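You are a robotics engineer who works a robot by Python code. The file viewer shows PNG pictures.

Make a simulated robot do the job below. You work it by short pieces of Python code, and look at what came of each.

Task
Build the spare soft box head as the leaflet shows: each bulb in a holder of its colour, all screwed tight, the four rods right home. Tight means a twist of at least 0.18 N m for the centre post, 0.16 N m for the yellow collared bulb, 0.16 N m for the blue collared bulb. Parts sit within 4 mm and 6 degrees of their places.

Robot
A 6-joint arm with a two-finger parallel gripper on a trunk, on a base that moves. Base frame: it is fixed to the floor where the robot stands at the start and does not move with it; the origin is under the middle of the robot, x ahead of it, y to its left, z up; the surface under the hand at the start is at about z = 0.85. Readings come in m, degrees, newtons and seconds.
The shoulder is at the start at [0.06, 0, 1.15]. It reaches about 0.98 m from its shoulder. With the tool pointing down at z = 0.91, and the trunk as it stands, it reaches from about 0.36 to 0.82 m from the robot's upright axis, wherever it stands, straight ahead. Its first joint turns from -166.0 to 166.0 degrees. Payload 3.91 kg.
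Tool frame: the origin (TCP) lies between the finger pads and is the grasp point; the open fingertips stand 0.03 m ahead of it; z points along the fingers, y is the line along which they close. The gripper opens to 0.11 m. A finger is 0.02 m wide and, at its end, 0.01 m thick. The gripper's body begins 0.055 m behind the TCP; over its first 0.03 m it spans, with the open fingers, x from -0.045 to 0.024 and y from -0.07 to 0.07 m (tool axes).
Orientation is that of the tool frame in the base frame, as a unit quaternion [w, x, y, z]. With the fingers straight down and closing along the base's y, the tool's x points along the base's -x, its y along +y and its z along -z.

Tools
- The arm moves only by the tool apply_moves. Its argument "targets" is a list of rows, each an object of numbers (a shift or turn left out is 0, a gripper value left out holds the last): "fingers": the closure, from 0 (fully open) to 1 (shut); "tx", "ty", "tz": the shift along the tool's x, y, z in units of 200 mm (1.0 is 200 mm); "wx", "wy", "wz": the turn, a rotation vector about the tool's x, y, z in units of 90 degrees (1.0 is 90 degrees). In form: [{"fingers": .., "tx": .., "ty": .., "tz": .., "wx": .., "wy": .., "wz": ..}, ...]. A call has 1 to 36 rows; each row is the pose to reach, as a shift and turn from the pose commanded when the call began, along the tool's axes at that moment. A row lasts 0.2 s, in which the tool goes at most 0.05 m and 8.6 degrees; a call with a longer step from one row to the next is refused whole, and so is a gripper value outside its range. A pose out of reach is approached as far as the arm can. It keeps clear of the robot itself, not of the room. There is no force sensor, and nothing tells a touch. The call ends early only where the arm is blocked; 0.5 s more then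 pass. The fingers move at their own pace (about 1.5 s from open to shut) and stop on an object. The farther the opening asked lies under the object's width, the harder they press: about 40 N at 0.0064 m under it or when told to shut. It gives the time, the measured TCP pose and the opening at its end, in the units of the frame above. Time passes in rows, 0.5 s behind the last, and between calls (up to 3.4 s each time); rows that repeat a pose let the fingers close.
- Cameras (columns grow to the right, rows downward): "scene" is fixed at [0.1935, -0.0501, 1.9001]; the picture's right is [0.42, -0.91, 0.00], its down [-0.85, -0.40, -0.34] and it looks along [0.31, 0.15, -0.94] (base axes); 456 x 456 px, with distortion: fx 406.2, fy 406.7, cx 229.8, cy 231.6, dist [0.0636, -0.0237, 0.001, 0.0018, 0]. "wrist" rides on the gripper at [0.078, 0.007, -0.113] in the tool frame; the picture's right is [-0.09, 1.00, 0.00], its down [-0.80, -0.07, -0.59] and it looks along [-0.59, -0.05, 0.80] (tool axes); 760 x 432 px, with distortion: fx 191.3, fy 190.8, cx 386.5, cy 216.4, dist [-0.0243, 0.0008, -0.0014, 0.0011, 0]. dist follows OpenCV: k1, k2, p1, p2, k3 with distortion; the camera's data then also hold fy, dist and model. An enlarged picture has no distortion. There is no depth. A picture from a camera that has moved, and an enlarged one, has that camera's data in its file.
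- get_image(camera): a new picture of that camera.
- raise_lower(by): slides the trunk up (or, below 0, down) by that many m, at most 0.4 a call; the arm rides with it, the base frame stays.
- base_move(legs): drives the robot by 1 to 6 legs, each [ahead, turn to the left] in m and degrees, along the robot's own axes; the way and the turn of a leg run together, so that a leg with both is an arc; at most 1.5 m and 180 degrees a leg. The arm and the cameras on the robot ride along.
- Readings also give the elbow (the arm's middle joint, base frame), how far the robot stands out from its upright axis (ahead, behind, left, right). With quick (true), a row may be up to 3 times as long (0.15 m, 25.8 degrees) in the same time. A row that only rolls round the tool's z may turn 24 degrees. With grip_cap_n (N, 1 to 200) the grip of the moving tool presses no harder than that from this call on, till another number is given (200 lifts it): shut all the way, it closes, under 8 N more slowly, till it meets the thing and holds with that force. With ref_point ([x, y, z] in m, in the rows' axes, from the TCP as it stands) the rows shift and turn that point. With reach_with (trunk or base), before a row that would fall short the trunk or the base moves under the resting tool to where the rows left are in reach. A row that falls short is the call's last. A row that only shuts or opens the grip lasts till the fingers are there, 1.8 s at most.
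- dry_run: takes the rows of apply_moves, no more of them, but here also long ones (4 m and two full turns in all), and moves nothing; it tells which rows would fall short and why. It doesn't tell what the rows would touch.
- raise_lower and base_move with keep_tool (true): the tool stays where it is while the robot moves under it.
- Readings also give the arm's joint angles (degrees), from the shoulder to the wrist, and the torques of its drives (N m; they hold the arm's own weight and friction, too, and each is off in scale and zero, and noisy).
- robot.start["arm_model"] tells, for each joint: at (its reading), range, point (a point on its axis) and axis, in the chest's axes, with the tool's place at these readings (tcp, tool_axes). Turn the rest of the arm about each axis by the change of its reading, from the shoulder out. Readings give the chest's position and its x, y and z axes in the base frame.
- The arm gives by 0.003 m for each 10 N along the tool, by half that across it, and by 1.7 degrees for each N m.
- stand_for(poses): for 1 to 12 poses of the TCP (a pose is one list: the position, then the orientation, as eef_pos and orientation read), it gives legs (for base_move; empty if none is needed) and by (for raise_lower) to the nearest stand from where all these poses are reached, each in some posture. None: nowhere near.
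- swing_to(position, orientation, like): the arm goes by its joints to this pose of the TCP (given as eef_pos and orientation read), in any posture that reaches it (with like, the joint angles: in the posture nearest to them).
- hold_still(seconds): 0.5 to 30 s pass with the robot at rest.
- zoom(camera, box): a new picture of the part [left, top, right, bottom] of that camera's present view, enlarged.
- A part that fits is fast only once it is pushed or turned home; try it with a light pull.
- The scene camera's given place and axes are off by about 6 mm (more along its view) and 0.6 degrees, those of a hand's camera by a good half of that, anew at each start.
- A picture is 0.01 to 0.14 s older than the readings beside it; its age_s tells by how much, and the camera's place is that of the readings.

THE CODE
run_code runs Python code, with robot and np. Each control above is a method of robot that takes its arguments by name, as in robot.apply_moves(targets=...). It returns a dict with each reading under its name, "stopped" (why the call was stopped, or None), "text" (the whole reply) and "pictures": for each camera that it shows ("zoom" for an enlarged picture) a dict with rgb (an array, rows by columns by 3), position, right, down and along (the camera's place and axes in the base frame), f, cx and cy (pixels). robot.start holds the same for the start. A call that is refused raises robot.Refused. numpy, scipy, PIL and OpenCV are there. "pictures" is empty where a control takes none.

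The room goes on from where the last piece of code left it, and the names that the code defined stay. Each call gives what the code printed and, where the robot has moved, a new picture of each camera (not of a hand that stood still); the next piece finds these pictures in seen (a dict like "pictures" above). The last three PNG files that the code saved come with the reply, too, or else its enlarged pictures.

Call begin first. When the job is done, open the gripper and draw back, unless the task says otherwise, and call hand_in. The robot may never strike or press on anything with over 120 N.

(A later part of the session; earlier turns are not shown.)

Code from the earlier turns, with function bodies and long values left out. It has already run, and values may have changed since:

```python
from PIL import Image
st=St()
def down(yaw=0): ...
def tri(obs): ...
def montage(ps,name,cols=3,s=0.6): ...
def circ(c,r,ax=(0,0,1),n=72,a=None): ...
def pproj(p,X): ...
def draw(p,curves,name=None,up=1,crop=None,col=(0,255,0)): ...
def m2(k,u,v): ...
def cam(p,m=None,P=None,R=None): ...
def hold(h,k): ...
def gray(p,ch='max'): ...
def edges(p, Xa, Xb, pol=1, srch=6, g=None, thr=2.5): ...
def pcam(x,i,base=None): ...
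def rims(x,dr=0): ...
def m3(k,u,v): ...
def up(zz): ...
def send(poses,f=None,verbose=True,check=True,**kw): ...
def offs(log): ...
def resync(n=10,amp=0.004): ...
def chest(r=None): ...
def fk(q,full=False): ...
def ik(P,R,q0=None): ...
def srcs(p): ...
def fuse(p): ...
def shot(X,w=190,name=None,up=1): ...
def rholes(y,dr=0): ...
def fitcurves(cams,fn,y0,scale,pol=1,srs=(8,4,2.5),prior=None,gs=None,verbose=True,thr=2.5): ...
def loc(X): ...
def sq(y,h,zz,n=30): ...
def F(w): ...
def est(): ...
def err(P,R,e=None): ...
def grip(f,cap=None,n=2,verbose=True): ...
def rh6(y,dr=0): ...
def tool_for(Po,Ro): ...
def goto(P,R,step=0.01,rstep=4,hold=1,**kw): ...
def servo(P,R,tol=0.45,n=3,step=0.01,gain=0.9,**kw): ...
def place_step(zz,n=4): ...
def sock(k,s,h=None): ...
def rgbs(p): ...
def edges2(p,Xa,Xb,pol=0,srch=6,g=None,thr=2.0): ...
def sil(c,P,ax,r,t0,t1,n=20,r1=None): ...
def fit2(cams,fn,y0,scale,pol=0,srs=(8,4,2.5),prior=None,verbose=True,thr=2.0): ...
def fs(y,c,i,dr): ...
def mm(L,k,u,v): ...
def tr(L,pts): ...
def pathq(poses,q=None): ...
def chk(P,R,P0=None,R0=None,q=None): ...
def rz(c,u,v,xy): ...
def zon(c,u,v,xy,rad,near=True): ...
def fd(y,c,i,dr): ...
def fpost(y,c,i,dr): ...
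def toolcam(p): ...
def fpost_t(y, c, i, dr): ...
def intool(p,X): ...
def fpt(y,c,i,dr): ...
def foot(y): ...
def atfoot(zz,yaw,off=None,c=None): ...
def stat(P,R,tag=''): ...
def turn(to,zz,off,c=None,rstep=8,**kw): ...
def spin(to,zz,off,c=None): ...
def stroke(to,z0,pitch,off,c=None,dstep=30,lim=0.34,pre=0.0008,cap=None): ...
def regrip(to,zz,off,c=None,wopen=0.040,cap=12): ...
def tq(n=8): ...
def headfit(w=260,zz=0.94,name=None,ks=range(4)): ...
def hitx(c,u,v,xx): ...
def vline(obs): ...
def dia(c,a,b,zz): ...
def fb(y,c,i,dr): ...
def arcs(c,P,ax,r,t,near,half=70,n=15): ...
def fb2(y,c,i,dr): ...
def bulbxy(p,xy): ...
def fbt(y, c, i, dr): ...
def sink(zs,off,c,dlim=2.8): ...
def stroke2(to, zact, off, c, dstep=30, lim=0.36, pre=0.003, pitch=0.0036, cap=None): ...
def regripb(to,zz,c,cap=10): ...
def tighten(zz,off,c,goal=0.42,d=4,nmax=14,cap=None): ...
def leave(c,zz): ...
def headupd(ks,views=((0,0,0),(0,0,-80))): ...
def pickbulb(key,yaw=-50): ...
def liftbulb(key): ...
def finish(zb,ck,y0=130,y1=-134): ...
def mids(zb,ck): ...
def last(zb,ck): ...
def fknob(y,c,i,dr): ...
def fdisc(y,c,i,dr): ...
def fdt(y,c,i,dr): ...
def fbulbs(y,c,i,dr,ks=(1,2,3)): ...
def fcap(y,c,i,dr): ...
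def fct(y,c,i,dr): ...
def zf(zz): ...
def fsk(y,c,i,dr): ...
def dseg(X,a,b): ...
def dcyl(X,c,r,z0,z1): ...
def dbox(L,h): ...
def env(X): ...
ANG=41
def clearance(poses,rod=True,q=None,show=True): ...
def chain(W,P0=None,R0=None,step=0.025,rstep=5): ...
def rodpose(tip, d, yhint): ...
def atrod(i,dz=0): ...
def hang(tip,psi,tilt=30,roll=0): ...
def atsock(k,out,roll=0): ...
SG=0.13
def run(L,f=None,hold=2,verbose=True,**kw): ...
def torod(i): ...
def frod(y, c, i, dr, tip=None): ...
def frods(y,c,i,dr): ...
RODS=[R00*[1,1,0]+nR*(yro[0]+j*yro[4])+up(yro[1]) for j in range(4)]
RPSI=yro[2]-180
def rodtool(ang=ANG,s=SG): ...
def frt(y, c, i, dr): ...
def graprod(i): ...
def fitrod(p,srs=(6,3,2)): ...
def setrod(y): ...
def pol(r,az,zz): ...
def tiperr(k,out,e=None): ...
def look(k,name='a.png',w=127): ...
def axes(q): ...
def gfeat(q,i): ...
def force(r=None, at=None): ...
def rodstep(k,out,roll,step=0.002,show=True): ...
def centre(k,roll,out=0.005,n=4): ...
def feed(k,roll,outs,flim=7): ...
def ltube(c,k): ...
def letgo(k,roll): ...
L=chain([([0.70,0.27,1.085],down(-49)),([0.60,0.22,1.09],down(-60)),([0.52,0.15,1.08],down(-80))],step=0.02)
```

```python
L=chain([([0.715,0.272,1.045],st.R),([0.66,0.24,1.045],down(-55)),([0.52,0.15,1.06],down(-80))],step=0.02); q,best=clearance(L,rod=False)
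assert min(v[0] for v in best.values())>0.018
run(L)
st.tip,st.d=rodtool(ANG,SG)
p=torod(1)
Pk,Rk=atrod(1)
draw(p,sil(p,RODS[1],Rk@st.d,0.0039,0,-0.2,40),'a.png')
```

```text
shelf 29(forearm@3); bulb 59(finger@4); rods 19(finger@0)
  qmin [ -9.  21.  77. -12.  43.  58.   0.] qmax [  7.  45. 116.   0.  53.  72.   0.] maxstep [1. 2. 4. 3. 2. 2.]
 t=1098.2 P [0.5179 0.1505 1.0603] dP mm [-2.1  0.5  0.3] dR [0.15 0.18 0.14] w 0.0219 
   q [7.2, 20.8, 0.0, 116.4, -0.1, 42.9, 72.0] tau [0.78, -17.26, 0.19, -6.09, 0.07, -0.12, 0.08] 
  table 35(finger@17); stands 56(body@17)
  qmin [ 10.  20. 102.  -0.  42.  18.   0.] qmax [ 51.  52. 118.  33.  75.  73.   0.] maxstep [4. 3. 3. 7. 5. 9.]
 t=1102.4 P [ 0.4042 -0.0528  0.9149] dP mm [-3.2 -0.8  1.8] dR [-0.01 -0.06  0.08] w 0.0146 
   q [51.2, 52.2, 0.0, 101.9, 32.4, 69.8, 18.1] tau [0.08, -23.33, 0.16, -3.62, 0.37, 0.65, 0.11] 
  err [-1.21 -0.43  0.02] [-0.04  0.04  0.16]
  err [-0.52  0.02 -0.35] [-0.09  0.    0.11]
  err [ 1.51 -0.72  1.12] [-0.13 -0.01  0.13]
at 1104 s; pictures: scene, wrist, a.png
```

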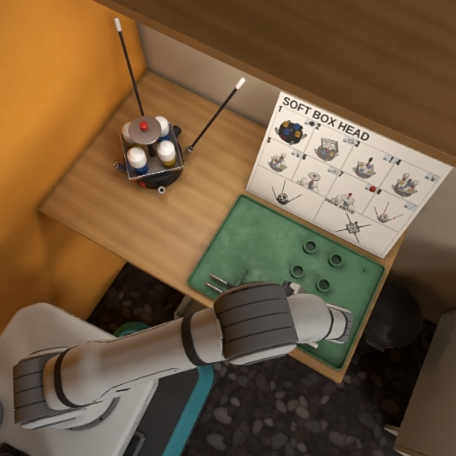

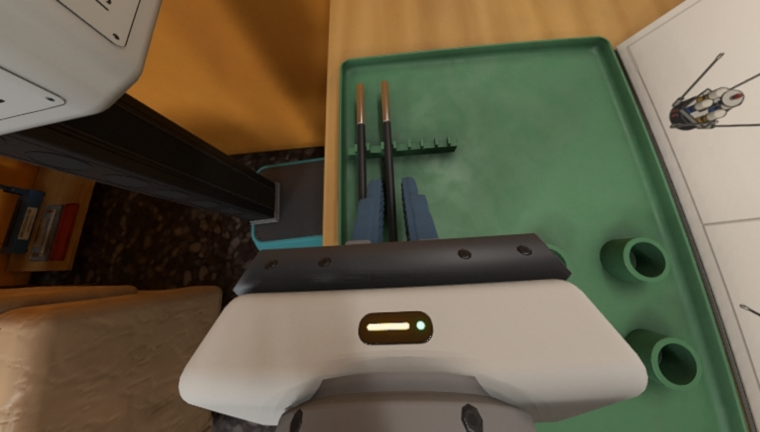

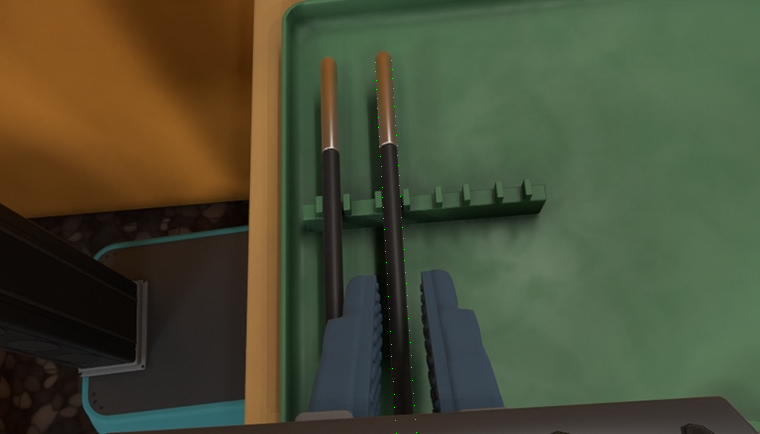

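```python
p0,p1,p2=graprod(1)
ya=fitrod(p1); yb=fitrod(p2); setrod(yb)
ims=[draw(p,sil(p,p['cP']+p['cR']@st.tip,p['cR']@st.d,0.0039,0,-0.12,30)) for p in (p0,p1,p2)]
montage(ims,'a.png',cols=2,s=0.8)
lift=[hang([0.50,0.10,0.96],-94,75),hang([0.52,0.16,0.925],-94,30)]
for roll in (0,-10,-20):
  W=lift+[hang([0.50,0.26,0.925],-130,28),hang(pol(0.16,180,0.925),-180,26),hang(pol(0.135,155,0.92),-205,24,roll),hang(pol(0.118,135,0.915),-225,26,roll),atsock(1,0.008,roll)]
  L=chain(W,step=0.02); print(roll,len(L)); q,_=clearance(L)
  clearance([atsock(1,o,roll) for o in (0.008,-0.01,-0.03,-0.045)],q=q)
```

```text
err [ 0.52 -0.89 -0.66] [-0.11 -0.02  0.16]
  err [ 0.52 -0.72 -0.57] [-0.12 -0.02  0.16]
 err [ 0.1  0.8 -0.2] [-0.12  0.04  0.1 ] tau [0.06, -24.13, -3.3, 0.35, 0.66, 0.07] q7 16.9 w 0.0146
 err [ 1.   0.7 -0.5] [-0.1  -0.01  0.15] tau [-0.06, -23.51, -3.49, 0.36, 0.61, 0.12] q7 16.8 w 0.0146
 t=1108.1 P [ 0.4086 -0.0515  0.8818] dP mm [ 0.6  0.2 -2. ] dR [-0.28  0.13  0.23] w 0.0069 
   q [51.0, 56.0, 0.0, 100.5, 33.1, 67.7, 16.9] tau [0.26, -23.54, 0.27, -3.71, 0.32, 0.68, 0.15] 
in tool (array([ 0.0855, -0.0008,  0.121 ]), array([0.6577, 0.0011, 0.7533])) nominal [0.0853 0.     0.1221] [0.6561 0.     0.7547]
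 t=1110.9 P [ 0.4073 -0.0493  0.9535] dP mm [-0.7  2.4 -0.3] dR [-0.03  0.01  0.27] w 0.0069 
   q [51.0, 47.3, 0.0, 103.4, 32.0, 72.6, 20.1] tau [0.24, -22.25, 0.3, -4.85, 0.32, 0.88, 0.12] 
fit [0.0011 0.0008 0.0009 0.0001 0.0003] rms 0.25 n 96
[1.09 0.75 0.89 0.13 0.33]
fit [0.0008 0.0008 0.0009 0.0001 0.0003] rms 0.18 n 101
[0.8  0.76 0.91 0.12 0.32]
tip [ 0.0864 -0.      0.1213] [0.6597 0.0014 0.7515]
0 47
  wall 12(rod@46); table 48(rod@46); base 26(rod@46); refl 34(rod@46); bulb 54(rod@42)
  qmin [-30.  18.  95. -17.  42.  22.   0.] qmax [ 49.  46. 121.  32.  71. 249.   0.] maxstep [ 4.  3.  3.  7.  5. 10.]
  wall 12(rod@0); table 2(rod@3); base -0(rod@3); refl 31(rod@1); bulb 47(rod@3); disc 26(cam@3)
  qmin [-30.  35.  95.  14.  48. 246.   0.] qmax [-27.  40.  96.  15.  52. 249.   0.] maxstep [1. 2. 0. 0. 1. 1.]
-10 48
  wall 12(rod@47); table 48(rod@47); base 26(rod@47); refl 34(rod@47); bulb 54(rod@43)
  qmin [-29.  18.  99. -17.  42.  22.   0.] qmax [ 49.  46. 121.  32.  71. 254.   0.] maxstep [ 4.  3.  3.  7.  5. 10.]
  wall 12(rod@0); table 2(rod@3); base -0(rod@3); refl 31(rod@1); bulb 47(rod@3); disc 33(cam@3)
  qmin [-29.  32. 101.  17.  40. 249.   0.] qmax [-27.  37. 101.  19.  44. 254.   0.] maxstep [1. 2. 0. 1. 1. 2.]
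-20 50
  wall 12(rod@49); table 48(rod@49); base 26(rod@49); refl 34(rod@49); bulb 54(rod@45)
  qmin [-29.  18.  99. -17.  35.  22.   0.] qmax [ 49.  46. 121.  32.  71. 258.   0.] maxstep [ 4.  3.  3.  7.  5. 10.]
  wall 12(rod@0); table 2(rod@3); base -0(rod@3); refl 31(rod@1); bulb 47(rod@3); disc 44(cam@3)
  qmin [-29.  30. 106.  21.  31. 251.   0.] qmax [-27.  35. 107.  25.  35. 258.   0.] maxstep [1. 2. 0. 1. 1. 3.]
at 1111 s; pictures: scene, wrist, a.png
```

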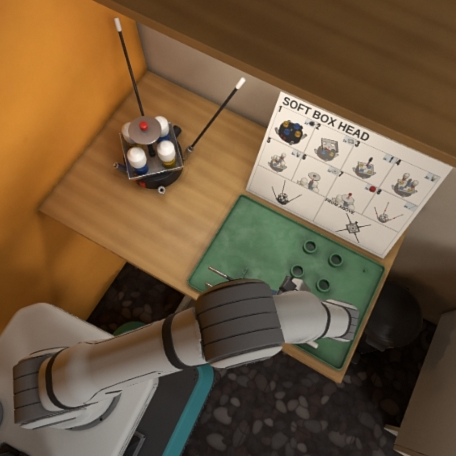

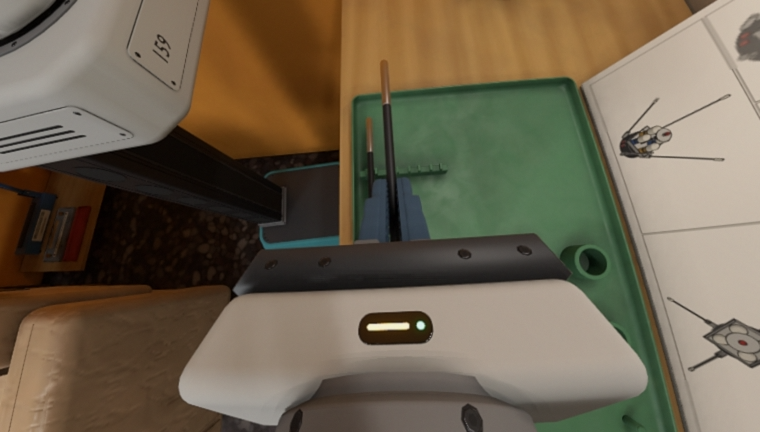

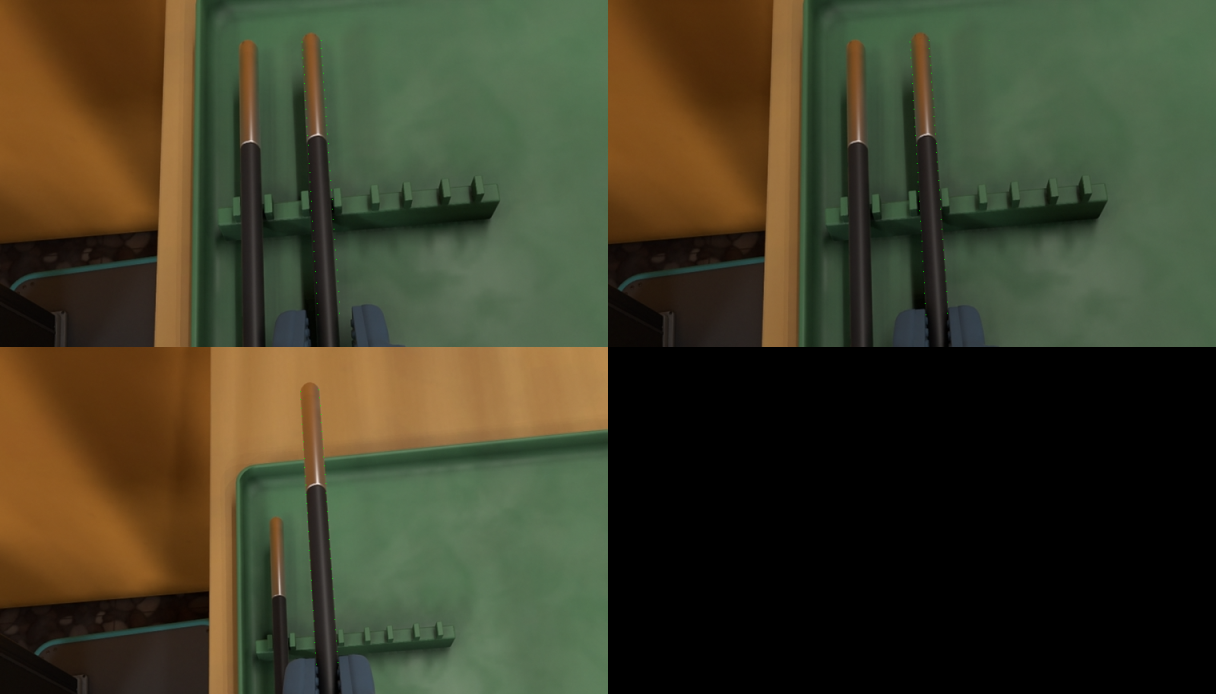

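```python
def selfclr(L):
    q=np.array(st.last['joint angles'],float); b=9
    for P,R in L:
        q,e=ik(P,R,q); pts=fk(q,True)[2]
        X=np.array([P+R@(st.tip-st.d*t) for t in np.linspace(0.2,0.32,7)])
        b=min(b,dseg(X,pts[5],pts[3]).min()-0.075,dseg(X,pts[1],pts[3]).min()-0.08)
    return b
lift=[hang([0.48,0.11,0.96],-94,75),hang([0.47,0.20,0.93],-94,30)]
for roll in (0,-10):
  W=lift+[hang([0.45,0.26,0.93],-30,28),hang([0.45,0.30,0.93],30,28),hang([0.47,0.34,0.925],90,28),hang(pol(0.15,175,0.92),125,28,roll),hang(pol(0.125,150,0.917),131,28,roll),hang(pol(0.116,135,0.912),131,28,roll),atsock(1,0.008,roll)]
  L=chain(W,step=0.02); print(roll,len(L)); q,_=clearance(L); print(selfclr(L))
  clearance([atsock(1,o,roll) for o in (0.008,-0.01,-0.03,-0.045)],q=q)
```

```text
0 64
  wall 12(rod@63); table 48(rod@63); base 26(rod@63); refl 34(rod@58); bulb 52(rod@59)
  qmin [ -30.   13.   95.  -19.   26. -114.    0.] qmax [ 49.  45. 128.  32.  71. 102.   0.] maxstep [ 5.  4.  4.  8.  5. 11.]
0.07531110260428638
  wall 12(rod@0); table 2(rod@3); base -0(rod@3); refl 31(rod@1); bulb 47(rod@3); disc 26(cam@3)
  qmin [ -30.   35.   95.   14.   48. -114.    0.] qmax [ -27.   40.   96.   15.   52. -111.    0.] maxstep [1. 2. 0. 0. 1. 1.]
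-10 63
  wall 12(rod@62); table 48(rod@62); base 26(rod@62); refl 34(rod@57); bulb 52(rod@58)
  qmin [ -29.   13.  101.  -19.   26. -111.    0.] qmax [ 49.  45. 128.  32.  71. 102.   0.] maxstep [ 5.  4.  4.  8.  5. 11.]
0.07531110260428638
  wall 12(rod@0); table 2(rod@3); base -0(rod@3); refl 31(rod@1); bulb 47(rod@3); disc 33(cam@3)
  qmin [ -29.   32.  101.   17.   40. -111.    0.] qmax [ -27.   37.  101.   19.   44. -106.    0.] maxstep [1. 2. 0. 1. 1. 2.]
at 1111 s; pictures: none, as the robot has not moved
```

```python
roll=-5
W=lift+[hang([0.45,0.26,0.93],-30,28),hang([0.45,0.30,0.93],30,28),hang([0.47,0.34,0.925],90,28),hang(pol(0.15,175,0.92),125,28,roll),hang(pol(0.125,150,0.917),131,27,roll)]
L=chain(W,step=0.02); q,best=clearance(L)
run(L); st.bP[:]=0; st.bR[:]=0
L=chain([hang(pol(0.115,132,0.912),131,27,roll)],step=0.008); clearance(L); run(L)
p=look(1,w=160)
```

```text
wall 48(rod@60); base 40(rod@60); refl 34(rod@58); bulb 52(rod@59)
  qmin [ -27.   13.  104.  -19.   26. -114.    0.] qmax [ 49.  45. 128.  32.  71. 102.   0.] maxstep [ 5.  4.  4.  8.  5. 11.]
 t=1124.1 P [0.5002 0.4916 1.055 ] dP mm [-3.   1.9 -0.8] dR [-0.05 -0.06  0.1 ] w 0.0069 
   q [-27.6, 28.2, 0.0, 106.1, 19.7, 47.5, -113.7] tau [0.06, -20.08, 0.5, -6.45, 0.28, -0.13, 0.1] 
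  wall 22(rod@4); table 55(rod@4); base 29(rod@4); refl 37(rod@4); bulb 52(rod@0)
  qmin [ -28.   29.   98.   19.   49. -113.    0.] qmax [ -27.   33.  104.   20.   51. -112.    0.] maxstep [0. 1. 2. 0. 1. 0.]
 t=1125.6 P [0.5312 0.5105 1.0488] dP mm [-3.3 -2.1 -2. ] dR [-0.05 -0.06  0.1 ] w 0.0069 
   q [-28.0, 32.9, 0.0, 98.7, 18.9, 50.0, -112.0] tau [0.39, -21.69, 0.31, -7.36, 0.31, -0.11, 0.17] 
tip rel. mouth (out, side, up) [ 0.69  6.07 14.12] [-2.86  0.2 ]
at 1126 s; pictures: scene, wrist, a.png
```

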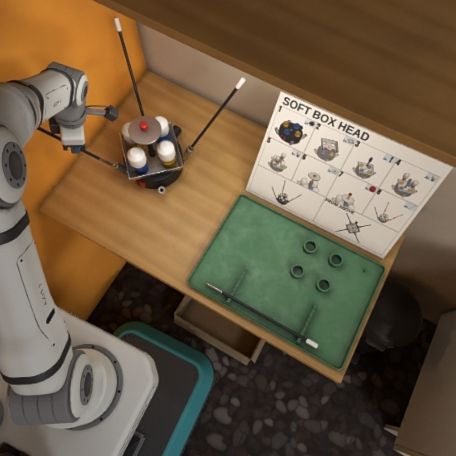

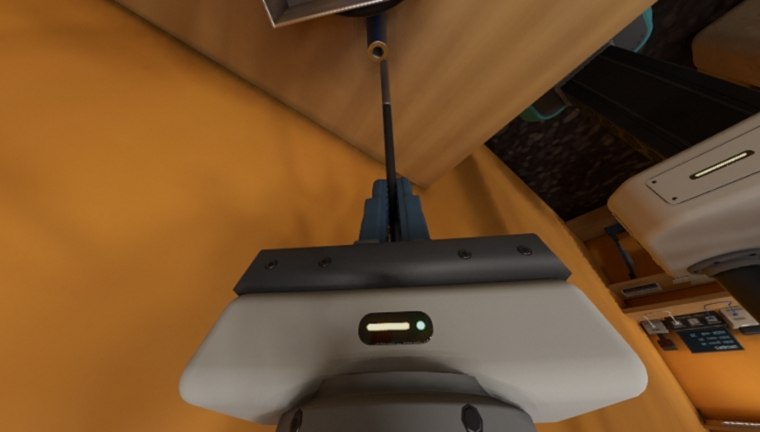

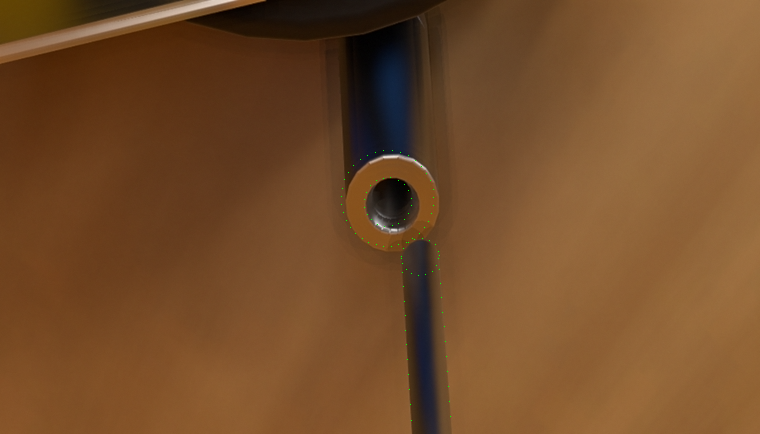

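```python
L=chain([atsock(1,0.007,roll)],step=0.004,rstep=1); clearance(L); run(L)
rodstep(1,0.006,roll)
p=look(1)
```

```text
wall 12(rod@3); table 47(rod@3); base 26(rod@3); refl 34(rod@3); bulb 56(rod@3)
  qmin [ -29.   33.   98.   16.   48. -111.    0.] qmax [ -28.   34.   98.   18.   50. -108.    0.] maxstep [0. 0. 0. 1. 1. 1.]
 t=1126.9 P [0.5319 0.5168 1.0399] dP mm [-2.3 -0.7 -0.3] dR [-0.26  0.07  0.34] w 0.0069 
   q [-29.5, 33.7, 0.0, 98.6, 15.5, 47.9, -108.5] tau [0.59, -22.16, 0.32, -6.75, 0.24, -0.06, 0.08] 
cmd 6.0 tip [0.9 1.9 6. ] ang [ 0.14 -0.02] F(out,side,in) [ 0.3 -1.6  0.3] tau56 [0.21, -0.14, 0.14]
tip rel. mouth (out, side, up) [0.94 1.89 5.95] [ 0.14 -0.02]
at 1127 s; pictures: scene, wrist, a.png
```

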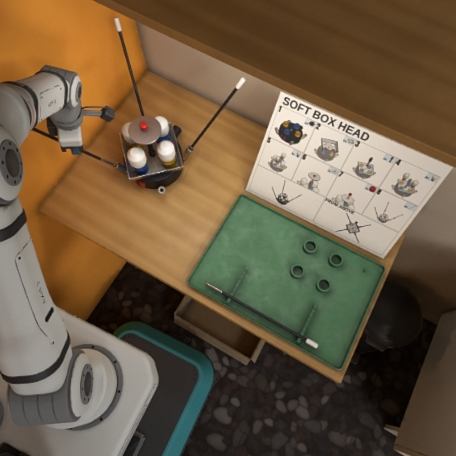

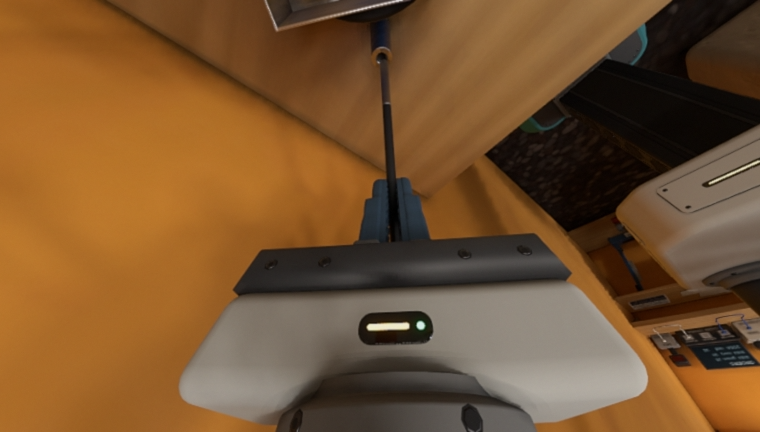

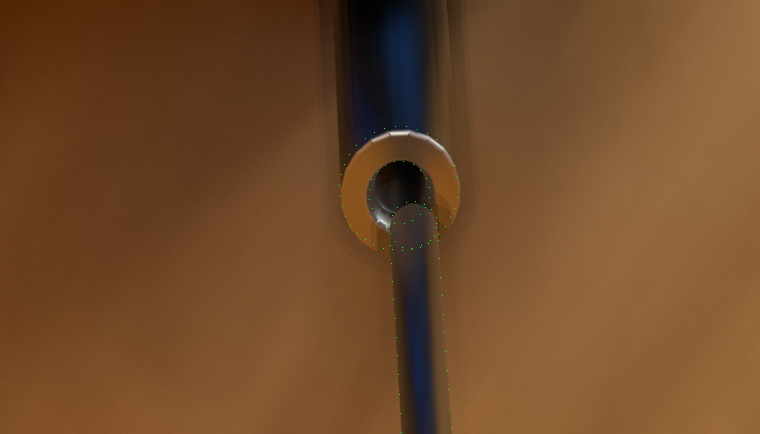

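```python
def centre2(k,roll,aim,out=0.004,n=4):
    for j in range(n):
        te,Fl,(rn,tg,ax)=rodstep(k,out,roll); d=te[:2]-aim
        if np.hypot(*d)<0.7: break
        st.bP+=(rn*d[0]+tg*d[1])/1000*0.5
centre2(1,roll,np.array([1.2,0.3]))
look(1,'b.png')
print(feed(1,roll,[0.002,-0.001,-0.004,-0.008,-0.012]))
p=look(1)
```

```text
cmd 4.0 tip [-0.   0.7  2.6] ang [ 0.13 -0.01] F(out,side,in) [-0.5  0.9 -1.6] tau56 [0.19, -0.08, 0.16]
cmd 4.0 tip [1.7 1.2 3.5] ang [0.18 0.03] F(out,side,in) [ 0.2 -1.4  1.3] tau56 [0.29, -0.15, 0.11]
cmd 4.0 tip [ 2.7 -0.5  2.4] ang [0.14 0.  ] F(out,side,in) [-0.4 -0.1  0.3] tau56 [0.23, -0.1, 0.17]
cmd 4.0 tip [1.8 1.  2.6] ang [ 0.12 -0.03] F(out,side,in) [-0.8  0.4 -1.9] tau56 [0.05, -0.02, 0.22]
tip rel. mouth (out, side, up) [1.83 0.95 2.59] [ 0.12 -0.03]
cmd 2.0 tip [1.2 1.1 1.4] ang [ 0.16 -0.02] F(out,side,in) [ 0.7 -1.5  0.2] tau56 [0.15, -0.16, 0.14]
cmd -1.0 tip [ 1.4  0.9 -1.9] ang [0.17 0.01] F(out,side,in) [-0.9  1.4 -0.7] tau56 [0.25, -0.18, 0.13]
cmd -4.0 tip [ 1.3  0.3 -4.8] ang [0.12 0.11] F(out,side,in) [-0.1  0.9 -0.2] tau56 [0.17, -0.01, 0.16]
cmd -8.0 tip [ 0.7  0.4 -8.4] ang [0.09 0.21] F(out,side,in) [-0.4  1.6 -0.6] tau56 [0.06, 0.05, 0.25]
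cmd -12.0 tip [  1.8   1.2 -13. ] ang [0.13 0.01] F(out,side,in) [ 0.7 -0.9  0.5] tau56 [0.09, 0.13, 0.22]
(-0.012, array([  1.763 ,   1.1737, -12.9869]), array([ 0.6841, -0.8785,  0.5397]))
tip rel. mouth (out, side, up) [  1.76   1.17 -12.99] [0.13 0.01]
at 1133 s; pictures: scene, wrist, b.png, a.png
```

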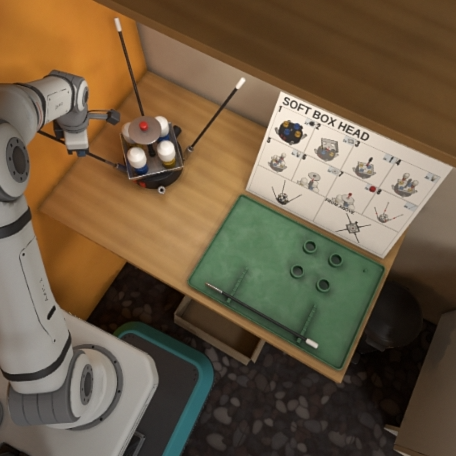

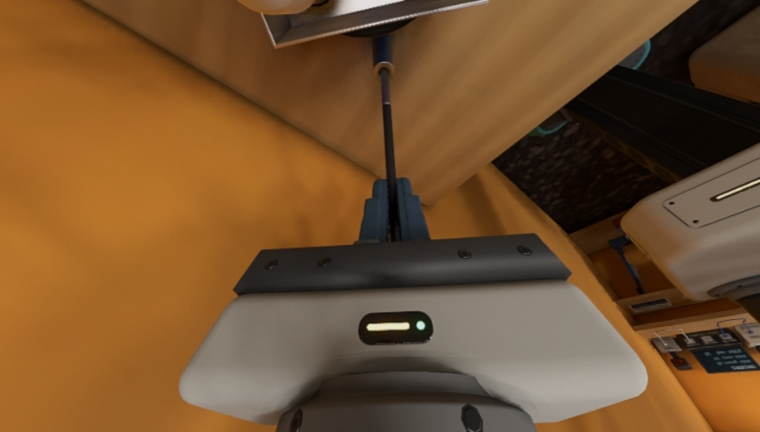

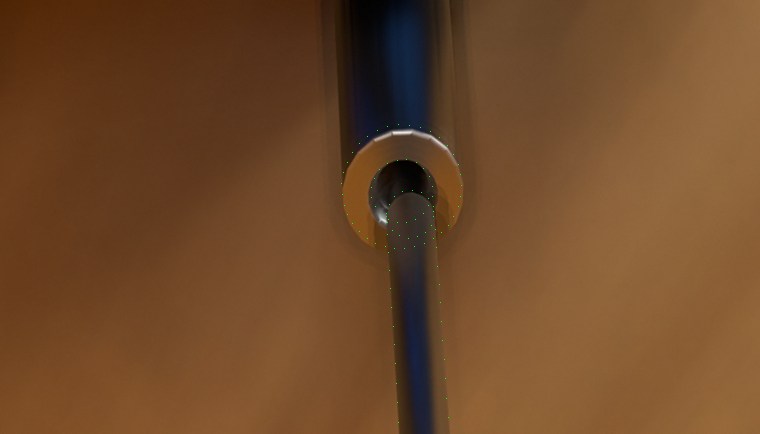

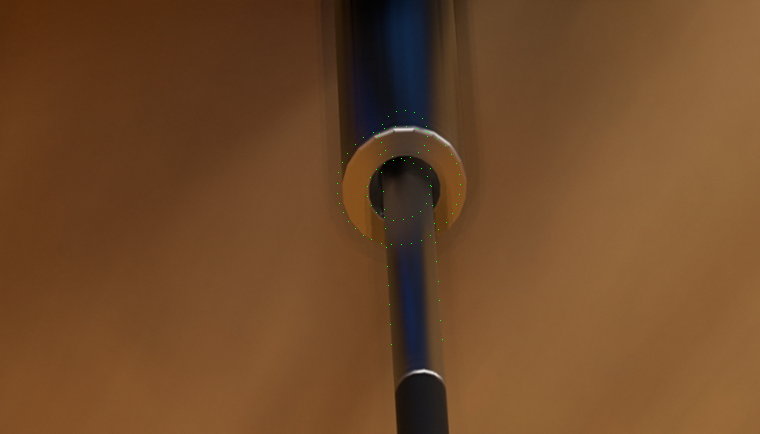

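```python
print(feed(1,roll,[-0.018,-0.024,-0.030,-0.034,-0.037,-0.039,-0.041,-0.043,-0.045,-0.047,-0.049],flim=12))
p=look(1)
```

```text
cmd -18.0 tip [  1.    0.5 -18.6] ang [-0.17 -0.05] F(out,side,in) [-1.  -1.2  0.4] tau56 [-0.08, -0.11, 0.18]
cmd -24.0 tip [  0.9   0.2 -24.5] ang [-0.2   0.25] F(out,side,in) [-2.5  2.  -0.3] tau56 [-0.16, 0.05, 0.17]
cmd -30.0 tip [  0.9   0.9 -31. ] ang [-0.01  0.18] F(out,side,in) [-0.5  0.6  1.8] tau56 [-0.28, 0.31, 0.32]
cmd -34.0 tip [  0.9   0.6 -34.6] ang [-0.02  0.1 ] F(out,side,in) [-2.1  1.9  1.1] tau56 [-0.21, 0.23, 0.22]
cmd -37.0 tip [  1.    0.8 -38. ] ang [-0.11  0.07] F(out,side,in) [-2.3  0.9  2.2] tau56 [-0.39, 0.26, 0.28]
cmd -39.0 tip [  0.7   0.6 -39.4] ang [0.  0.2] F(out,side,in) [-0.6  3.2 -0. ] tau56 [-0.27, 0.36, 0.32]
cmd -41.0 tip [  1.6   0.1 -40.6] ang [-0.26  0.2 ] F(out,side,in) [-1.8  0.7  5.4] tau56 [-0.59, -0.06, 0.26]
cmd -43.0 tip [  1.3   0.  -40.8] ang [-0.41  0.21] F(out,side,in) [-4.3  2.6  9.1] tau56 [-1.22, -0.33, 0.23]
cmd -45.0 tip [  1.6   0.1 -41.1] ang [-0.43  0.21] F(out,side,in) [-2.3  2.9 12.1] tau56 [-1.63, -0.55, 0.34]
(-0.045, array([  1.6168,   0.1375, -41.0734]), array([-2.3311,  2.8508, 12.0925]))
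tip rel. mouth (out, side, up) [  1.62   0.14 -41.07] [-0.43  0.21]
at 1139 s; pictures: scene, wrist, a.png
```

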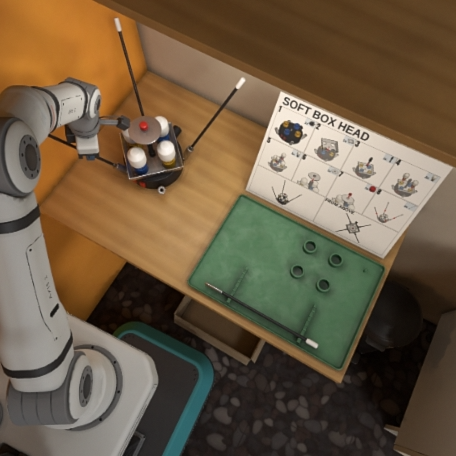

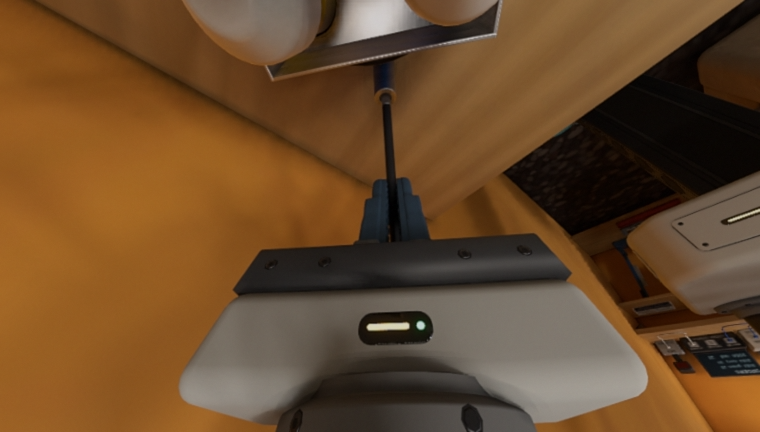

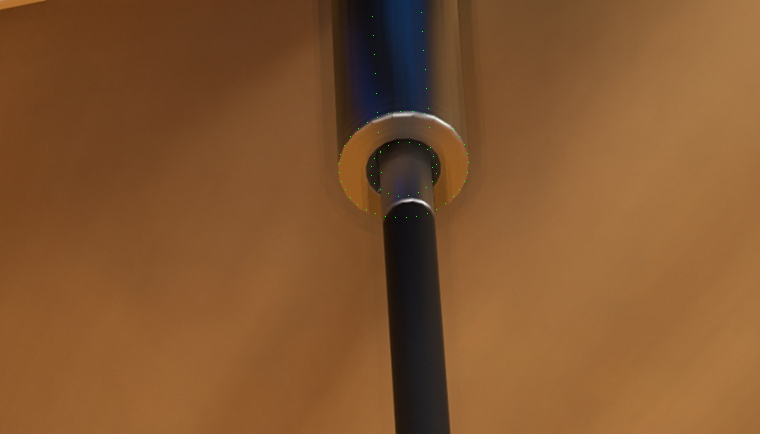

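```python
letgo(1,roll)
print(st.P, st.rods)
L=chain([([0.555,0.465,1.06],st.R),([0.52,0.39,1.08],down(110)),([0.48,0.28,1.09],down(30)),([0.48,0.15,1.08],down(-50))],step=0.02); q,best=clearance(L,rod=False)
```

```text
cmd -42.5 tip [  1.2  -0.1 -40.8] ang [-0.38  0.25] F(out,side,in) [-2.9  1.9  8.1] tau56 [-1.04, -0.3, 0.23]
cmd -41.0 tip [  1.2   0.3 -41.1] ang [-0.24  0.26] F(out,side,in) [-1.5  3.7  3.6] tau56 [-0.69, 0.08, 0.36]
tip rel. mouth (out, side, up) [  1.21   0.34 -41.08] [-0.24  0.26]
 t=1143.5 P [0.5512 0.4914 1.0424] dP mm [-3.2  0.4 -0.6] dR [-0.07 -0.27  0.04] w 0.0216 
   q [-26.3, 33.9, 0.0, 97.8, 15.2, 48.8, -111.2] tau [-0.13, -20.92, 0.52, -7.3, 0.14, -0.03, 0.18] 
[0.5544 0.491  1.043 ] [0, 3, 1]
  bulb 54(finger@4); rods 28(finger@0)
  qmin [ -25.   13.   98.   -0.   44. -113.    0.] qmax [  8.  33. 122.  15.  51.  41.   0.] maxstep [1. 2. 3. 3. 1. 5.]
at 1144 s; pictures: scene, wrist, a.png, b.png
```

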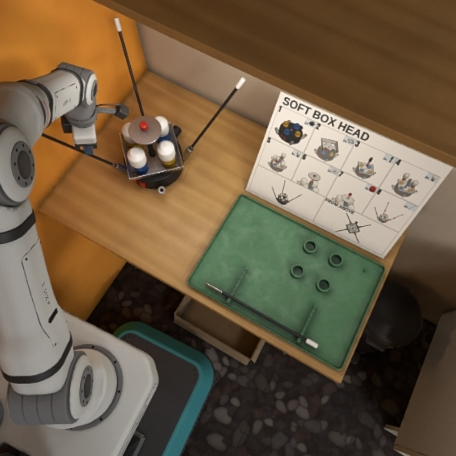

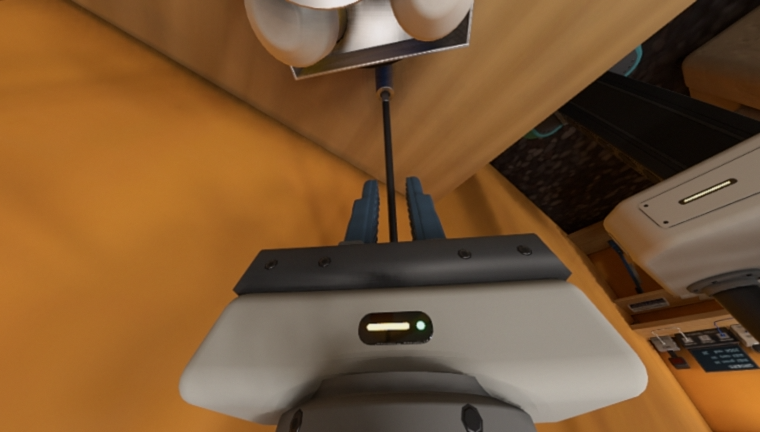

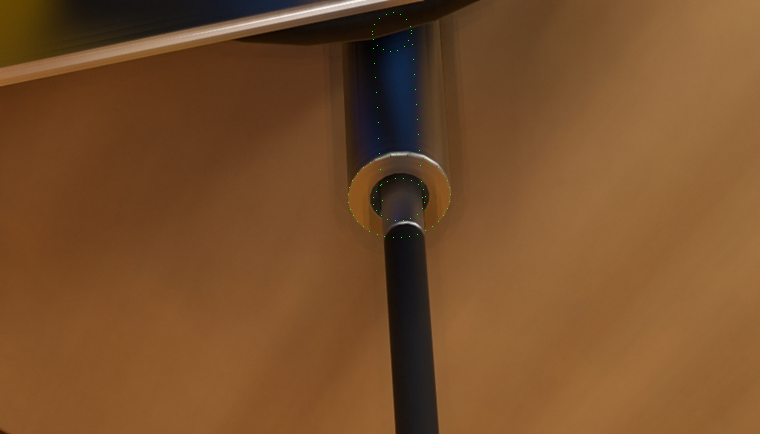

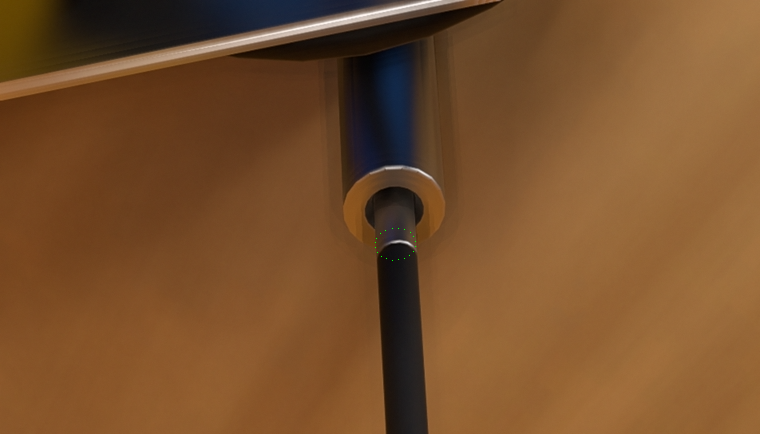

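```python
run(L)
st.tip,st.d=rodtool(ANG,SG)
p=torod(0)
Pk,Rk=atrod(0)
draw(p,sil(p,RODS[0],Rk@st.d,0.0039,0,-0.2,40),'a.png')
```

```text
t=1152.3 P [0.4785 0.1483 1.0797] dP mm [-1.5 -1.7 -0.3] dR [-0.01  0.26  0.1 ] w 0.0216 
   q [8.2, 14.5, 0.0, 122.1, -0.3, 43.5, 41.3] tau [-0.12, -15.32, 0.37, -6.39, -0.06, -0.13, 0.21] 
  table 35(finger@21)
  qmin [ 10.  15. 105.  -0.  42.  16.   0.] qmax [ 53.  51. 122.  31.  74.  73.   0.] maxstep [4. 3. 2. 7. 4. 9.]
 t=1157.3 P [ 0.3819 -0.0495  0.9118] dP mm [ 0.6  0.8 -1.3] dR [0.07 0.01 0.11] w 0.0145 
   q [53.1, 51.2, 0.0, 105.4, 31.5, 68.2, 16.0] tau [0.01, -22.6, 0.2, -3.38, 0.19, 0.65, 0.24] 
  err [-0.48  0.39 -0.85] [ 0.01 -0.02  0.08]
  err [-0.58  0.23 -0.93] [-0.04  0.01  0.08]
  err [-0.32  0.52 -0.38] [-0.1   0.01  0.09]
at 1159 s; pictures: scene, wrist, a.png
```

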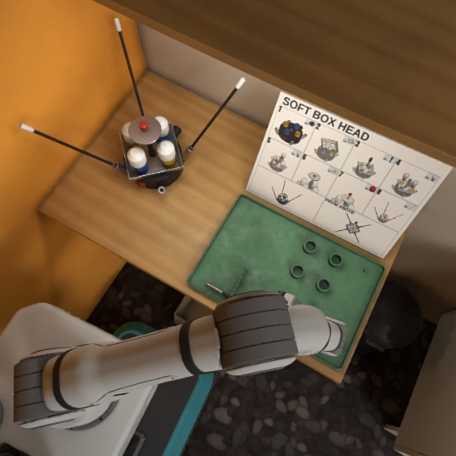

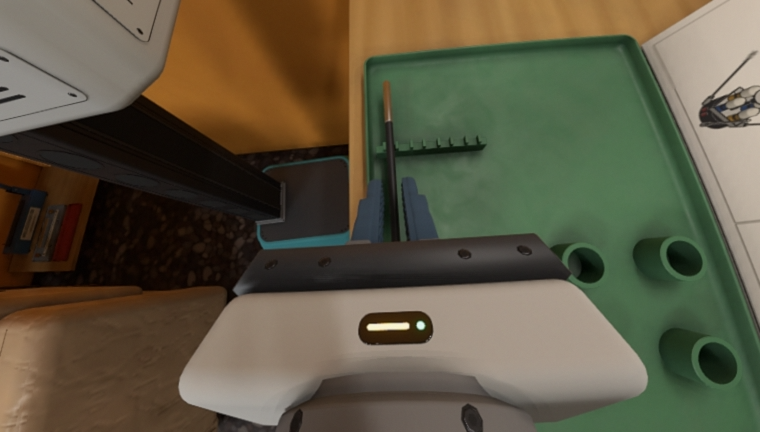

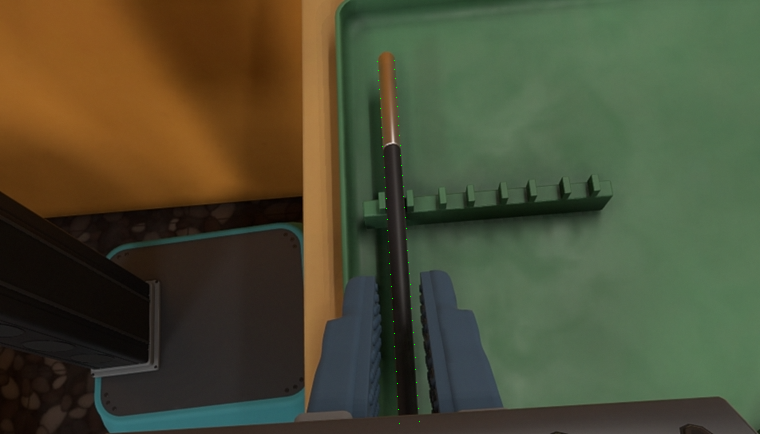

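```python
def bp(p,u,v,zz):
    d=np.array(p['right'])*(u-p['cx'])/p['f']+np.array(p['down'])*(v-p['cy'])/p['f']+np.array(p['along']); o=np.array(p['position'])
    return o+d*(zz-o[2])/d[2]
e=np.array([np.cos(np.radians(RPSI)),np.sin(np.radians(RPSI)),0]); n=np.cross(up(1),e)
for zz in (0.858,0.862,0.866):
    print(zz,[ (round((bp(p,u,v,zz)-RODS[0])@n*1000,1), round((bp(p,u,v,zz)-RODS[0])@e*1000)) for u,v in [(337,50),(340,200),(342,270),(348,270),(353,270)]])
Image.fromarray(np.array(p['rgb']).astype(np.uint8)[150:330,290:470]).resize((720,720),Image.BICUBIC).save('a.png')
```

```text
0.858 [(np.float64(-24.3), -20), (np.float64(-25.4), 65), (np.float64(-25.6), 100), (np.float64(-22.9), 100), (np.float64(-20.6), 100)]
0.862 [(np.float64(-23.7), -15), (np.float64(-24.8), 67), (np.float64(-24.9), 102), (np.float64(-22.3), 102), (np.float64(-20.1), 102)]
0.866 [(np.float64(-23.1), -11), (np.float64(-24.1), 70), (np.float64(-24.3), 103), (np.float64(-21.7), 104), (np.float64(-19.6), 104)]
at 1159 s; pictures: a.png
```

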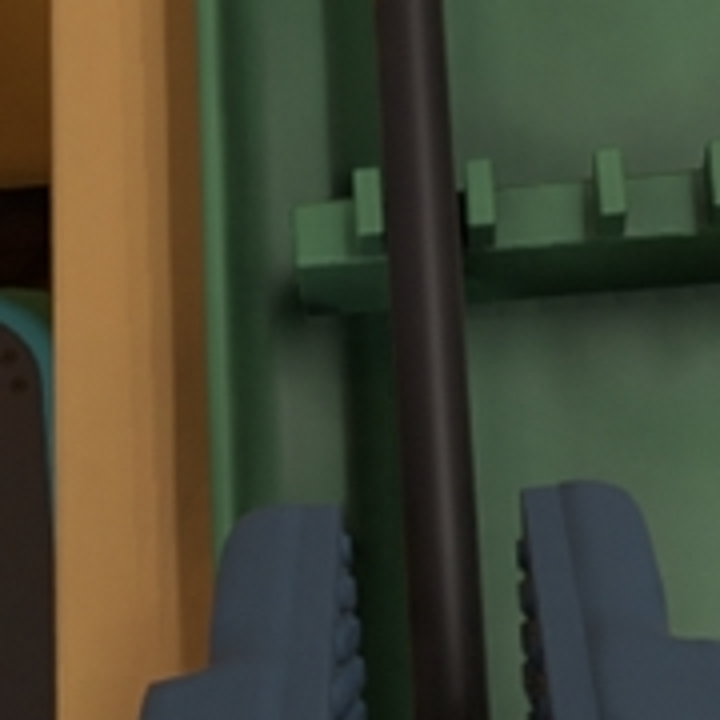

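```python
grip(F(0.012),n=4)
p0,p1,p2=graprod(0)
ya=fitrod(p1); yb=fitrod(p2); setrod(yb)
ims=[draw(p,sil(p,p['cP']+p['cR']@st.tip,p['cR']@st.d,0.0039,0,-0.12,30)) for p in (p0,p1,p2)]
montage(ims,'a.png',cols=2,s=0.8)
lift=[hang([0.47,0.11,0.96],-94,75),hang([0.50,0.20,0.93],-100,30)]
for roll in (0,10):
  W=lift+[hang(pol(0.14,-139,0.925),-139,30,roll),atsock(2,0.02,roll),atsock(2,0.008,roll)]
  L=chain(W,step=0.02); print(roll,len(L)); q,_=clearance(L); print(selfclr(L))
  clearance([atsock(2,o,roll) for o in (0.008,-0.01,-0.03,-0.045)],q=q)
```

```text
t=1160.1 P [ 0.3809 -0.05    0.9052] dP mm [-1.   0.6 -0.9] dR [-0.02  0.    0.02] w 0.0116 
   q [53.2, 52.0, 0.0, 105.1, 31.5, 67.7, 15.7] tau [0.42, -22.65, 0.57, -3.55, 0.23, 0.73, 0.18] 
  err [-0.2  -0.02  0.05] [-0.05  0.03  0.07]
 err [-0.2 -1.   0.7] [-0.1   0.05  0.08] tau [-0.19, -23.12, -3.09, 0.34, 0.65, 0.1] q7 14.9 w 0.0116
 err [ 0.1 -0.2  1.5] [-0.07  0.02  0.09] tau [0.06, -22.42, -3.44, 0.27, 0.74, 0.17] q7 14.7 w 0.0116
 t=1164.2 P [ 0.3817 -0.0514  0.8851] dP mm [-0.3 -1.3  1.4] dR [0.06 0.01 0.16] w 0.0062 
   q [53.2, 54.7, 0.0, 104.0, 31.9, 66.3, 14.7] tau [0.32, -23.07, 0.41, -3.32, 0.23, 0.8, 0.14] 
in tool (array([0.0844, 0.    , 0.1231]), array([0.6562, 0.0019, 0.7546])) nominal [0.0853 0.     0.1221] [0.6561 0.     0.7547]
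 t=1167.0 P [ 0.3823 -0.0512  0.9538] dP mm [ 0.3 -1.1  0.1] dR [-0.01  0.08  0.19] w 0.0062 
   q [53.2, 46.2, 0.0, 106.4, 30.7, 71.5, 18.2] tau [0.15, -21.6, 0.19, -4.35, 0.33, 0.86, 0.09] 
fit [-0.      0.0001  0.0017  0.0001  0.0004] rms 0.23 n 101
[-0.02  0.08  1.73  0.13  0.35]
fit [-0.0001  0.      0.0018  0.0001  0.0003] rms 0.19 n 101
[-0.09  0.01  1.77  0.13  0.34]
tip [ 0.086  -0.0001  0.1236] [0.6606 0.001  0.7507]
0 27
  table 48(rod@26); base 26(rod@26); refl 34(rod@26); bulb 56(rod@26)
  qmin [-11.  18. 105. -16.  41.  20.   0.] qmax [ 51.  44. 121.  31.  70. 154.   0.] maxstep [ 4.  3.  3.  7.  5. 10.]
0.06948124394824924
  table 2(rod@3); base -0(rod@3); refl 31(rod@2); bulb 47(rod@3); disc 28(cam@3)
  qmin [-12.  26. 108.  -7.  49. 154.   0.] qmax [-11.  33. 111.  -7.  53. 156.   0.] maxstep [1. 3. 1. 0. 1. 1.]
10 26
  table 48(rod@25); base 26(rod@25); refl 34(rod@25); bulb 56(rod@25)
  qmin [-14.  18. 105. -16.  41.  20.   0.] qmax [ 51.  44. 121.  31.  70. 154.   0.] maxstep [ 4.  3.  3.  7.  5. 10.]
0.07275152919540552
  table 2(rod@3); base -0(rod@3); refl 31(rod@2); bulb 47(rod@3); disc 31(cam@3)
  qmin [-15.  25. 110. -15.  45. 154.   0.] qmax [-14.  32. 114. -14.  49. 157.   0.] maxstep [1. 3. 1. 0. 1. 1.]
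at 1167 s; pictures: scene, wrist, a.png
```

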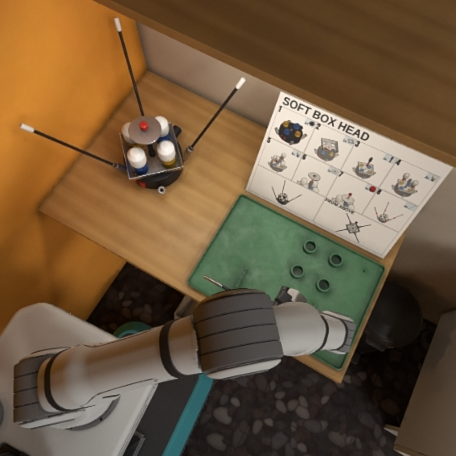

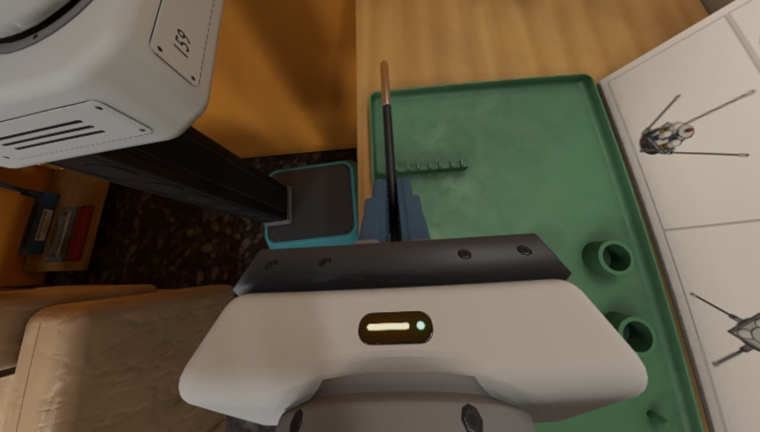

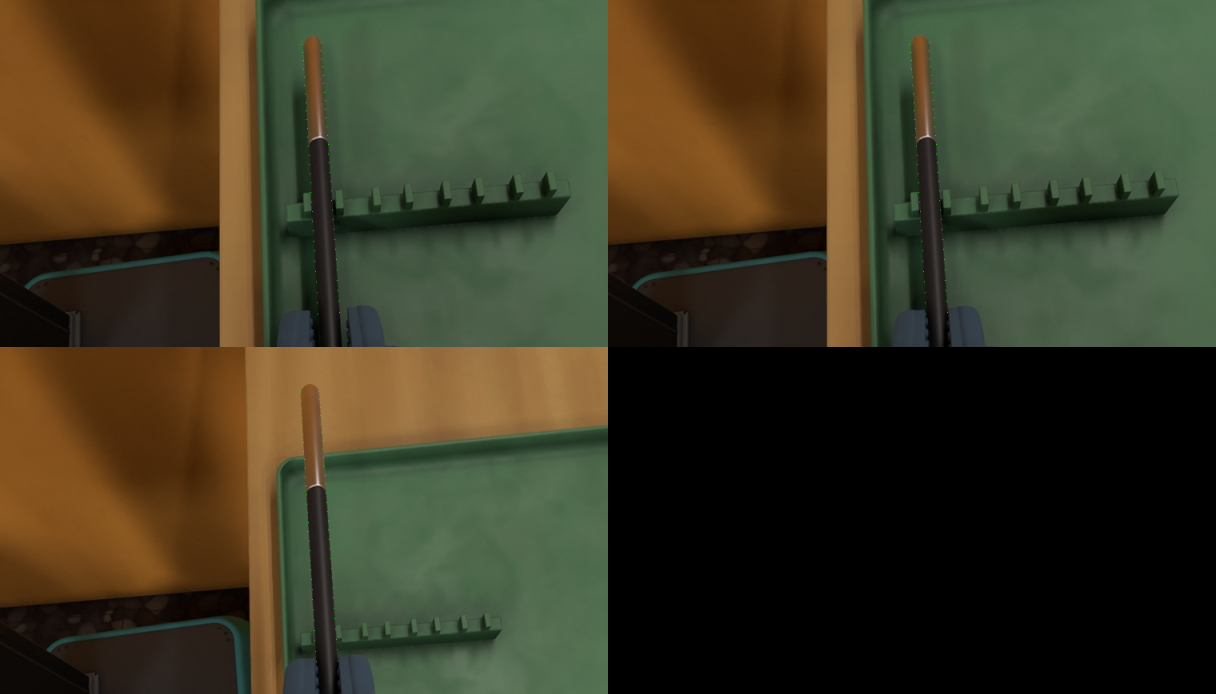

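```python
roll=0
W=lift+[hang(pol(0.14,-139,0.925),-139,30,roll),atsock(2,0.02,roll),atsock(2,0.008,roll)]
L=chain(W,step=0.02); q,best=clearance(L)
run(L); st.bP[:]=0; st.bR[:]=0
rodstep(2,0.007,roll); p=look(2)
```

```text
table 48(rod@26); base 26(rod@26); refl 34(rod@26); bulb 56(rod@26)
  qmin [-11.  18. 105. -16.  41.  20.   0.] qmax [ 51.  44. 121.  31.  70. 154.   0.] maxstep [ 4.  3.  3.  7.  5. 10.]
 t=1173.0 P [0.5142 0.2757 1.0439] dP mm [-3.4  0.7  0.5] dR [-0.12 -0.26  0.36] w 0.0062 
   q [-11.2, 26.0, 0.0, 111.6, -7.3, 52.1, 154.4] tau [0.47, -18.94, 0.33, -6.19, -0.05, -0.05, 0.13] 
cmd 7.0 tip [ 1.1 -1.6  6.4] ang [0.1  0.05] F(out,side,in) [-0.3  0.7 -0.5] tau56 [-0.11, 0.03, 0.13]
tip rel. mouth (out, side, up) [ 1.13 -1.61  6.41] [0.1  0.05]
at 1174 s; pictures: scene, wrist, a.png
```

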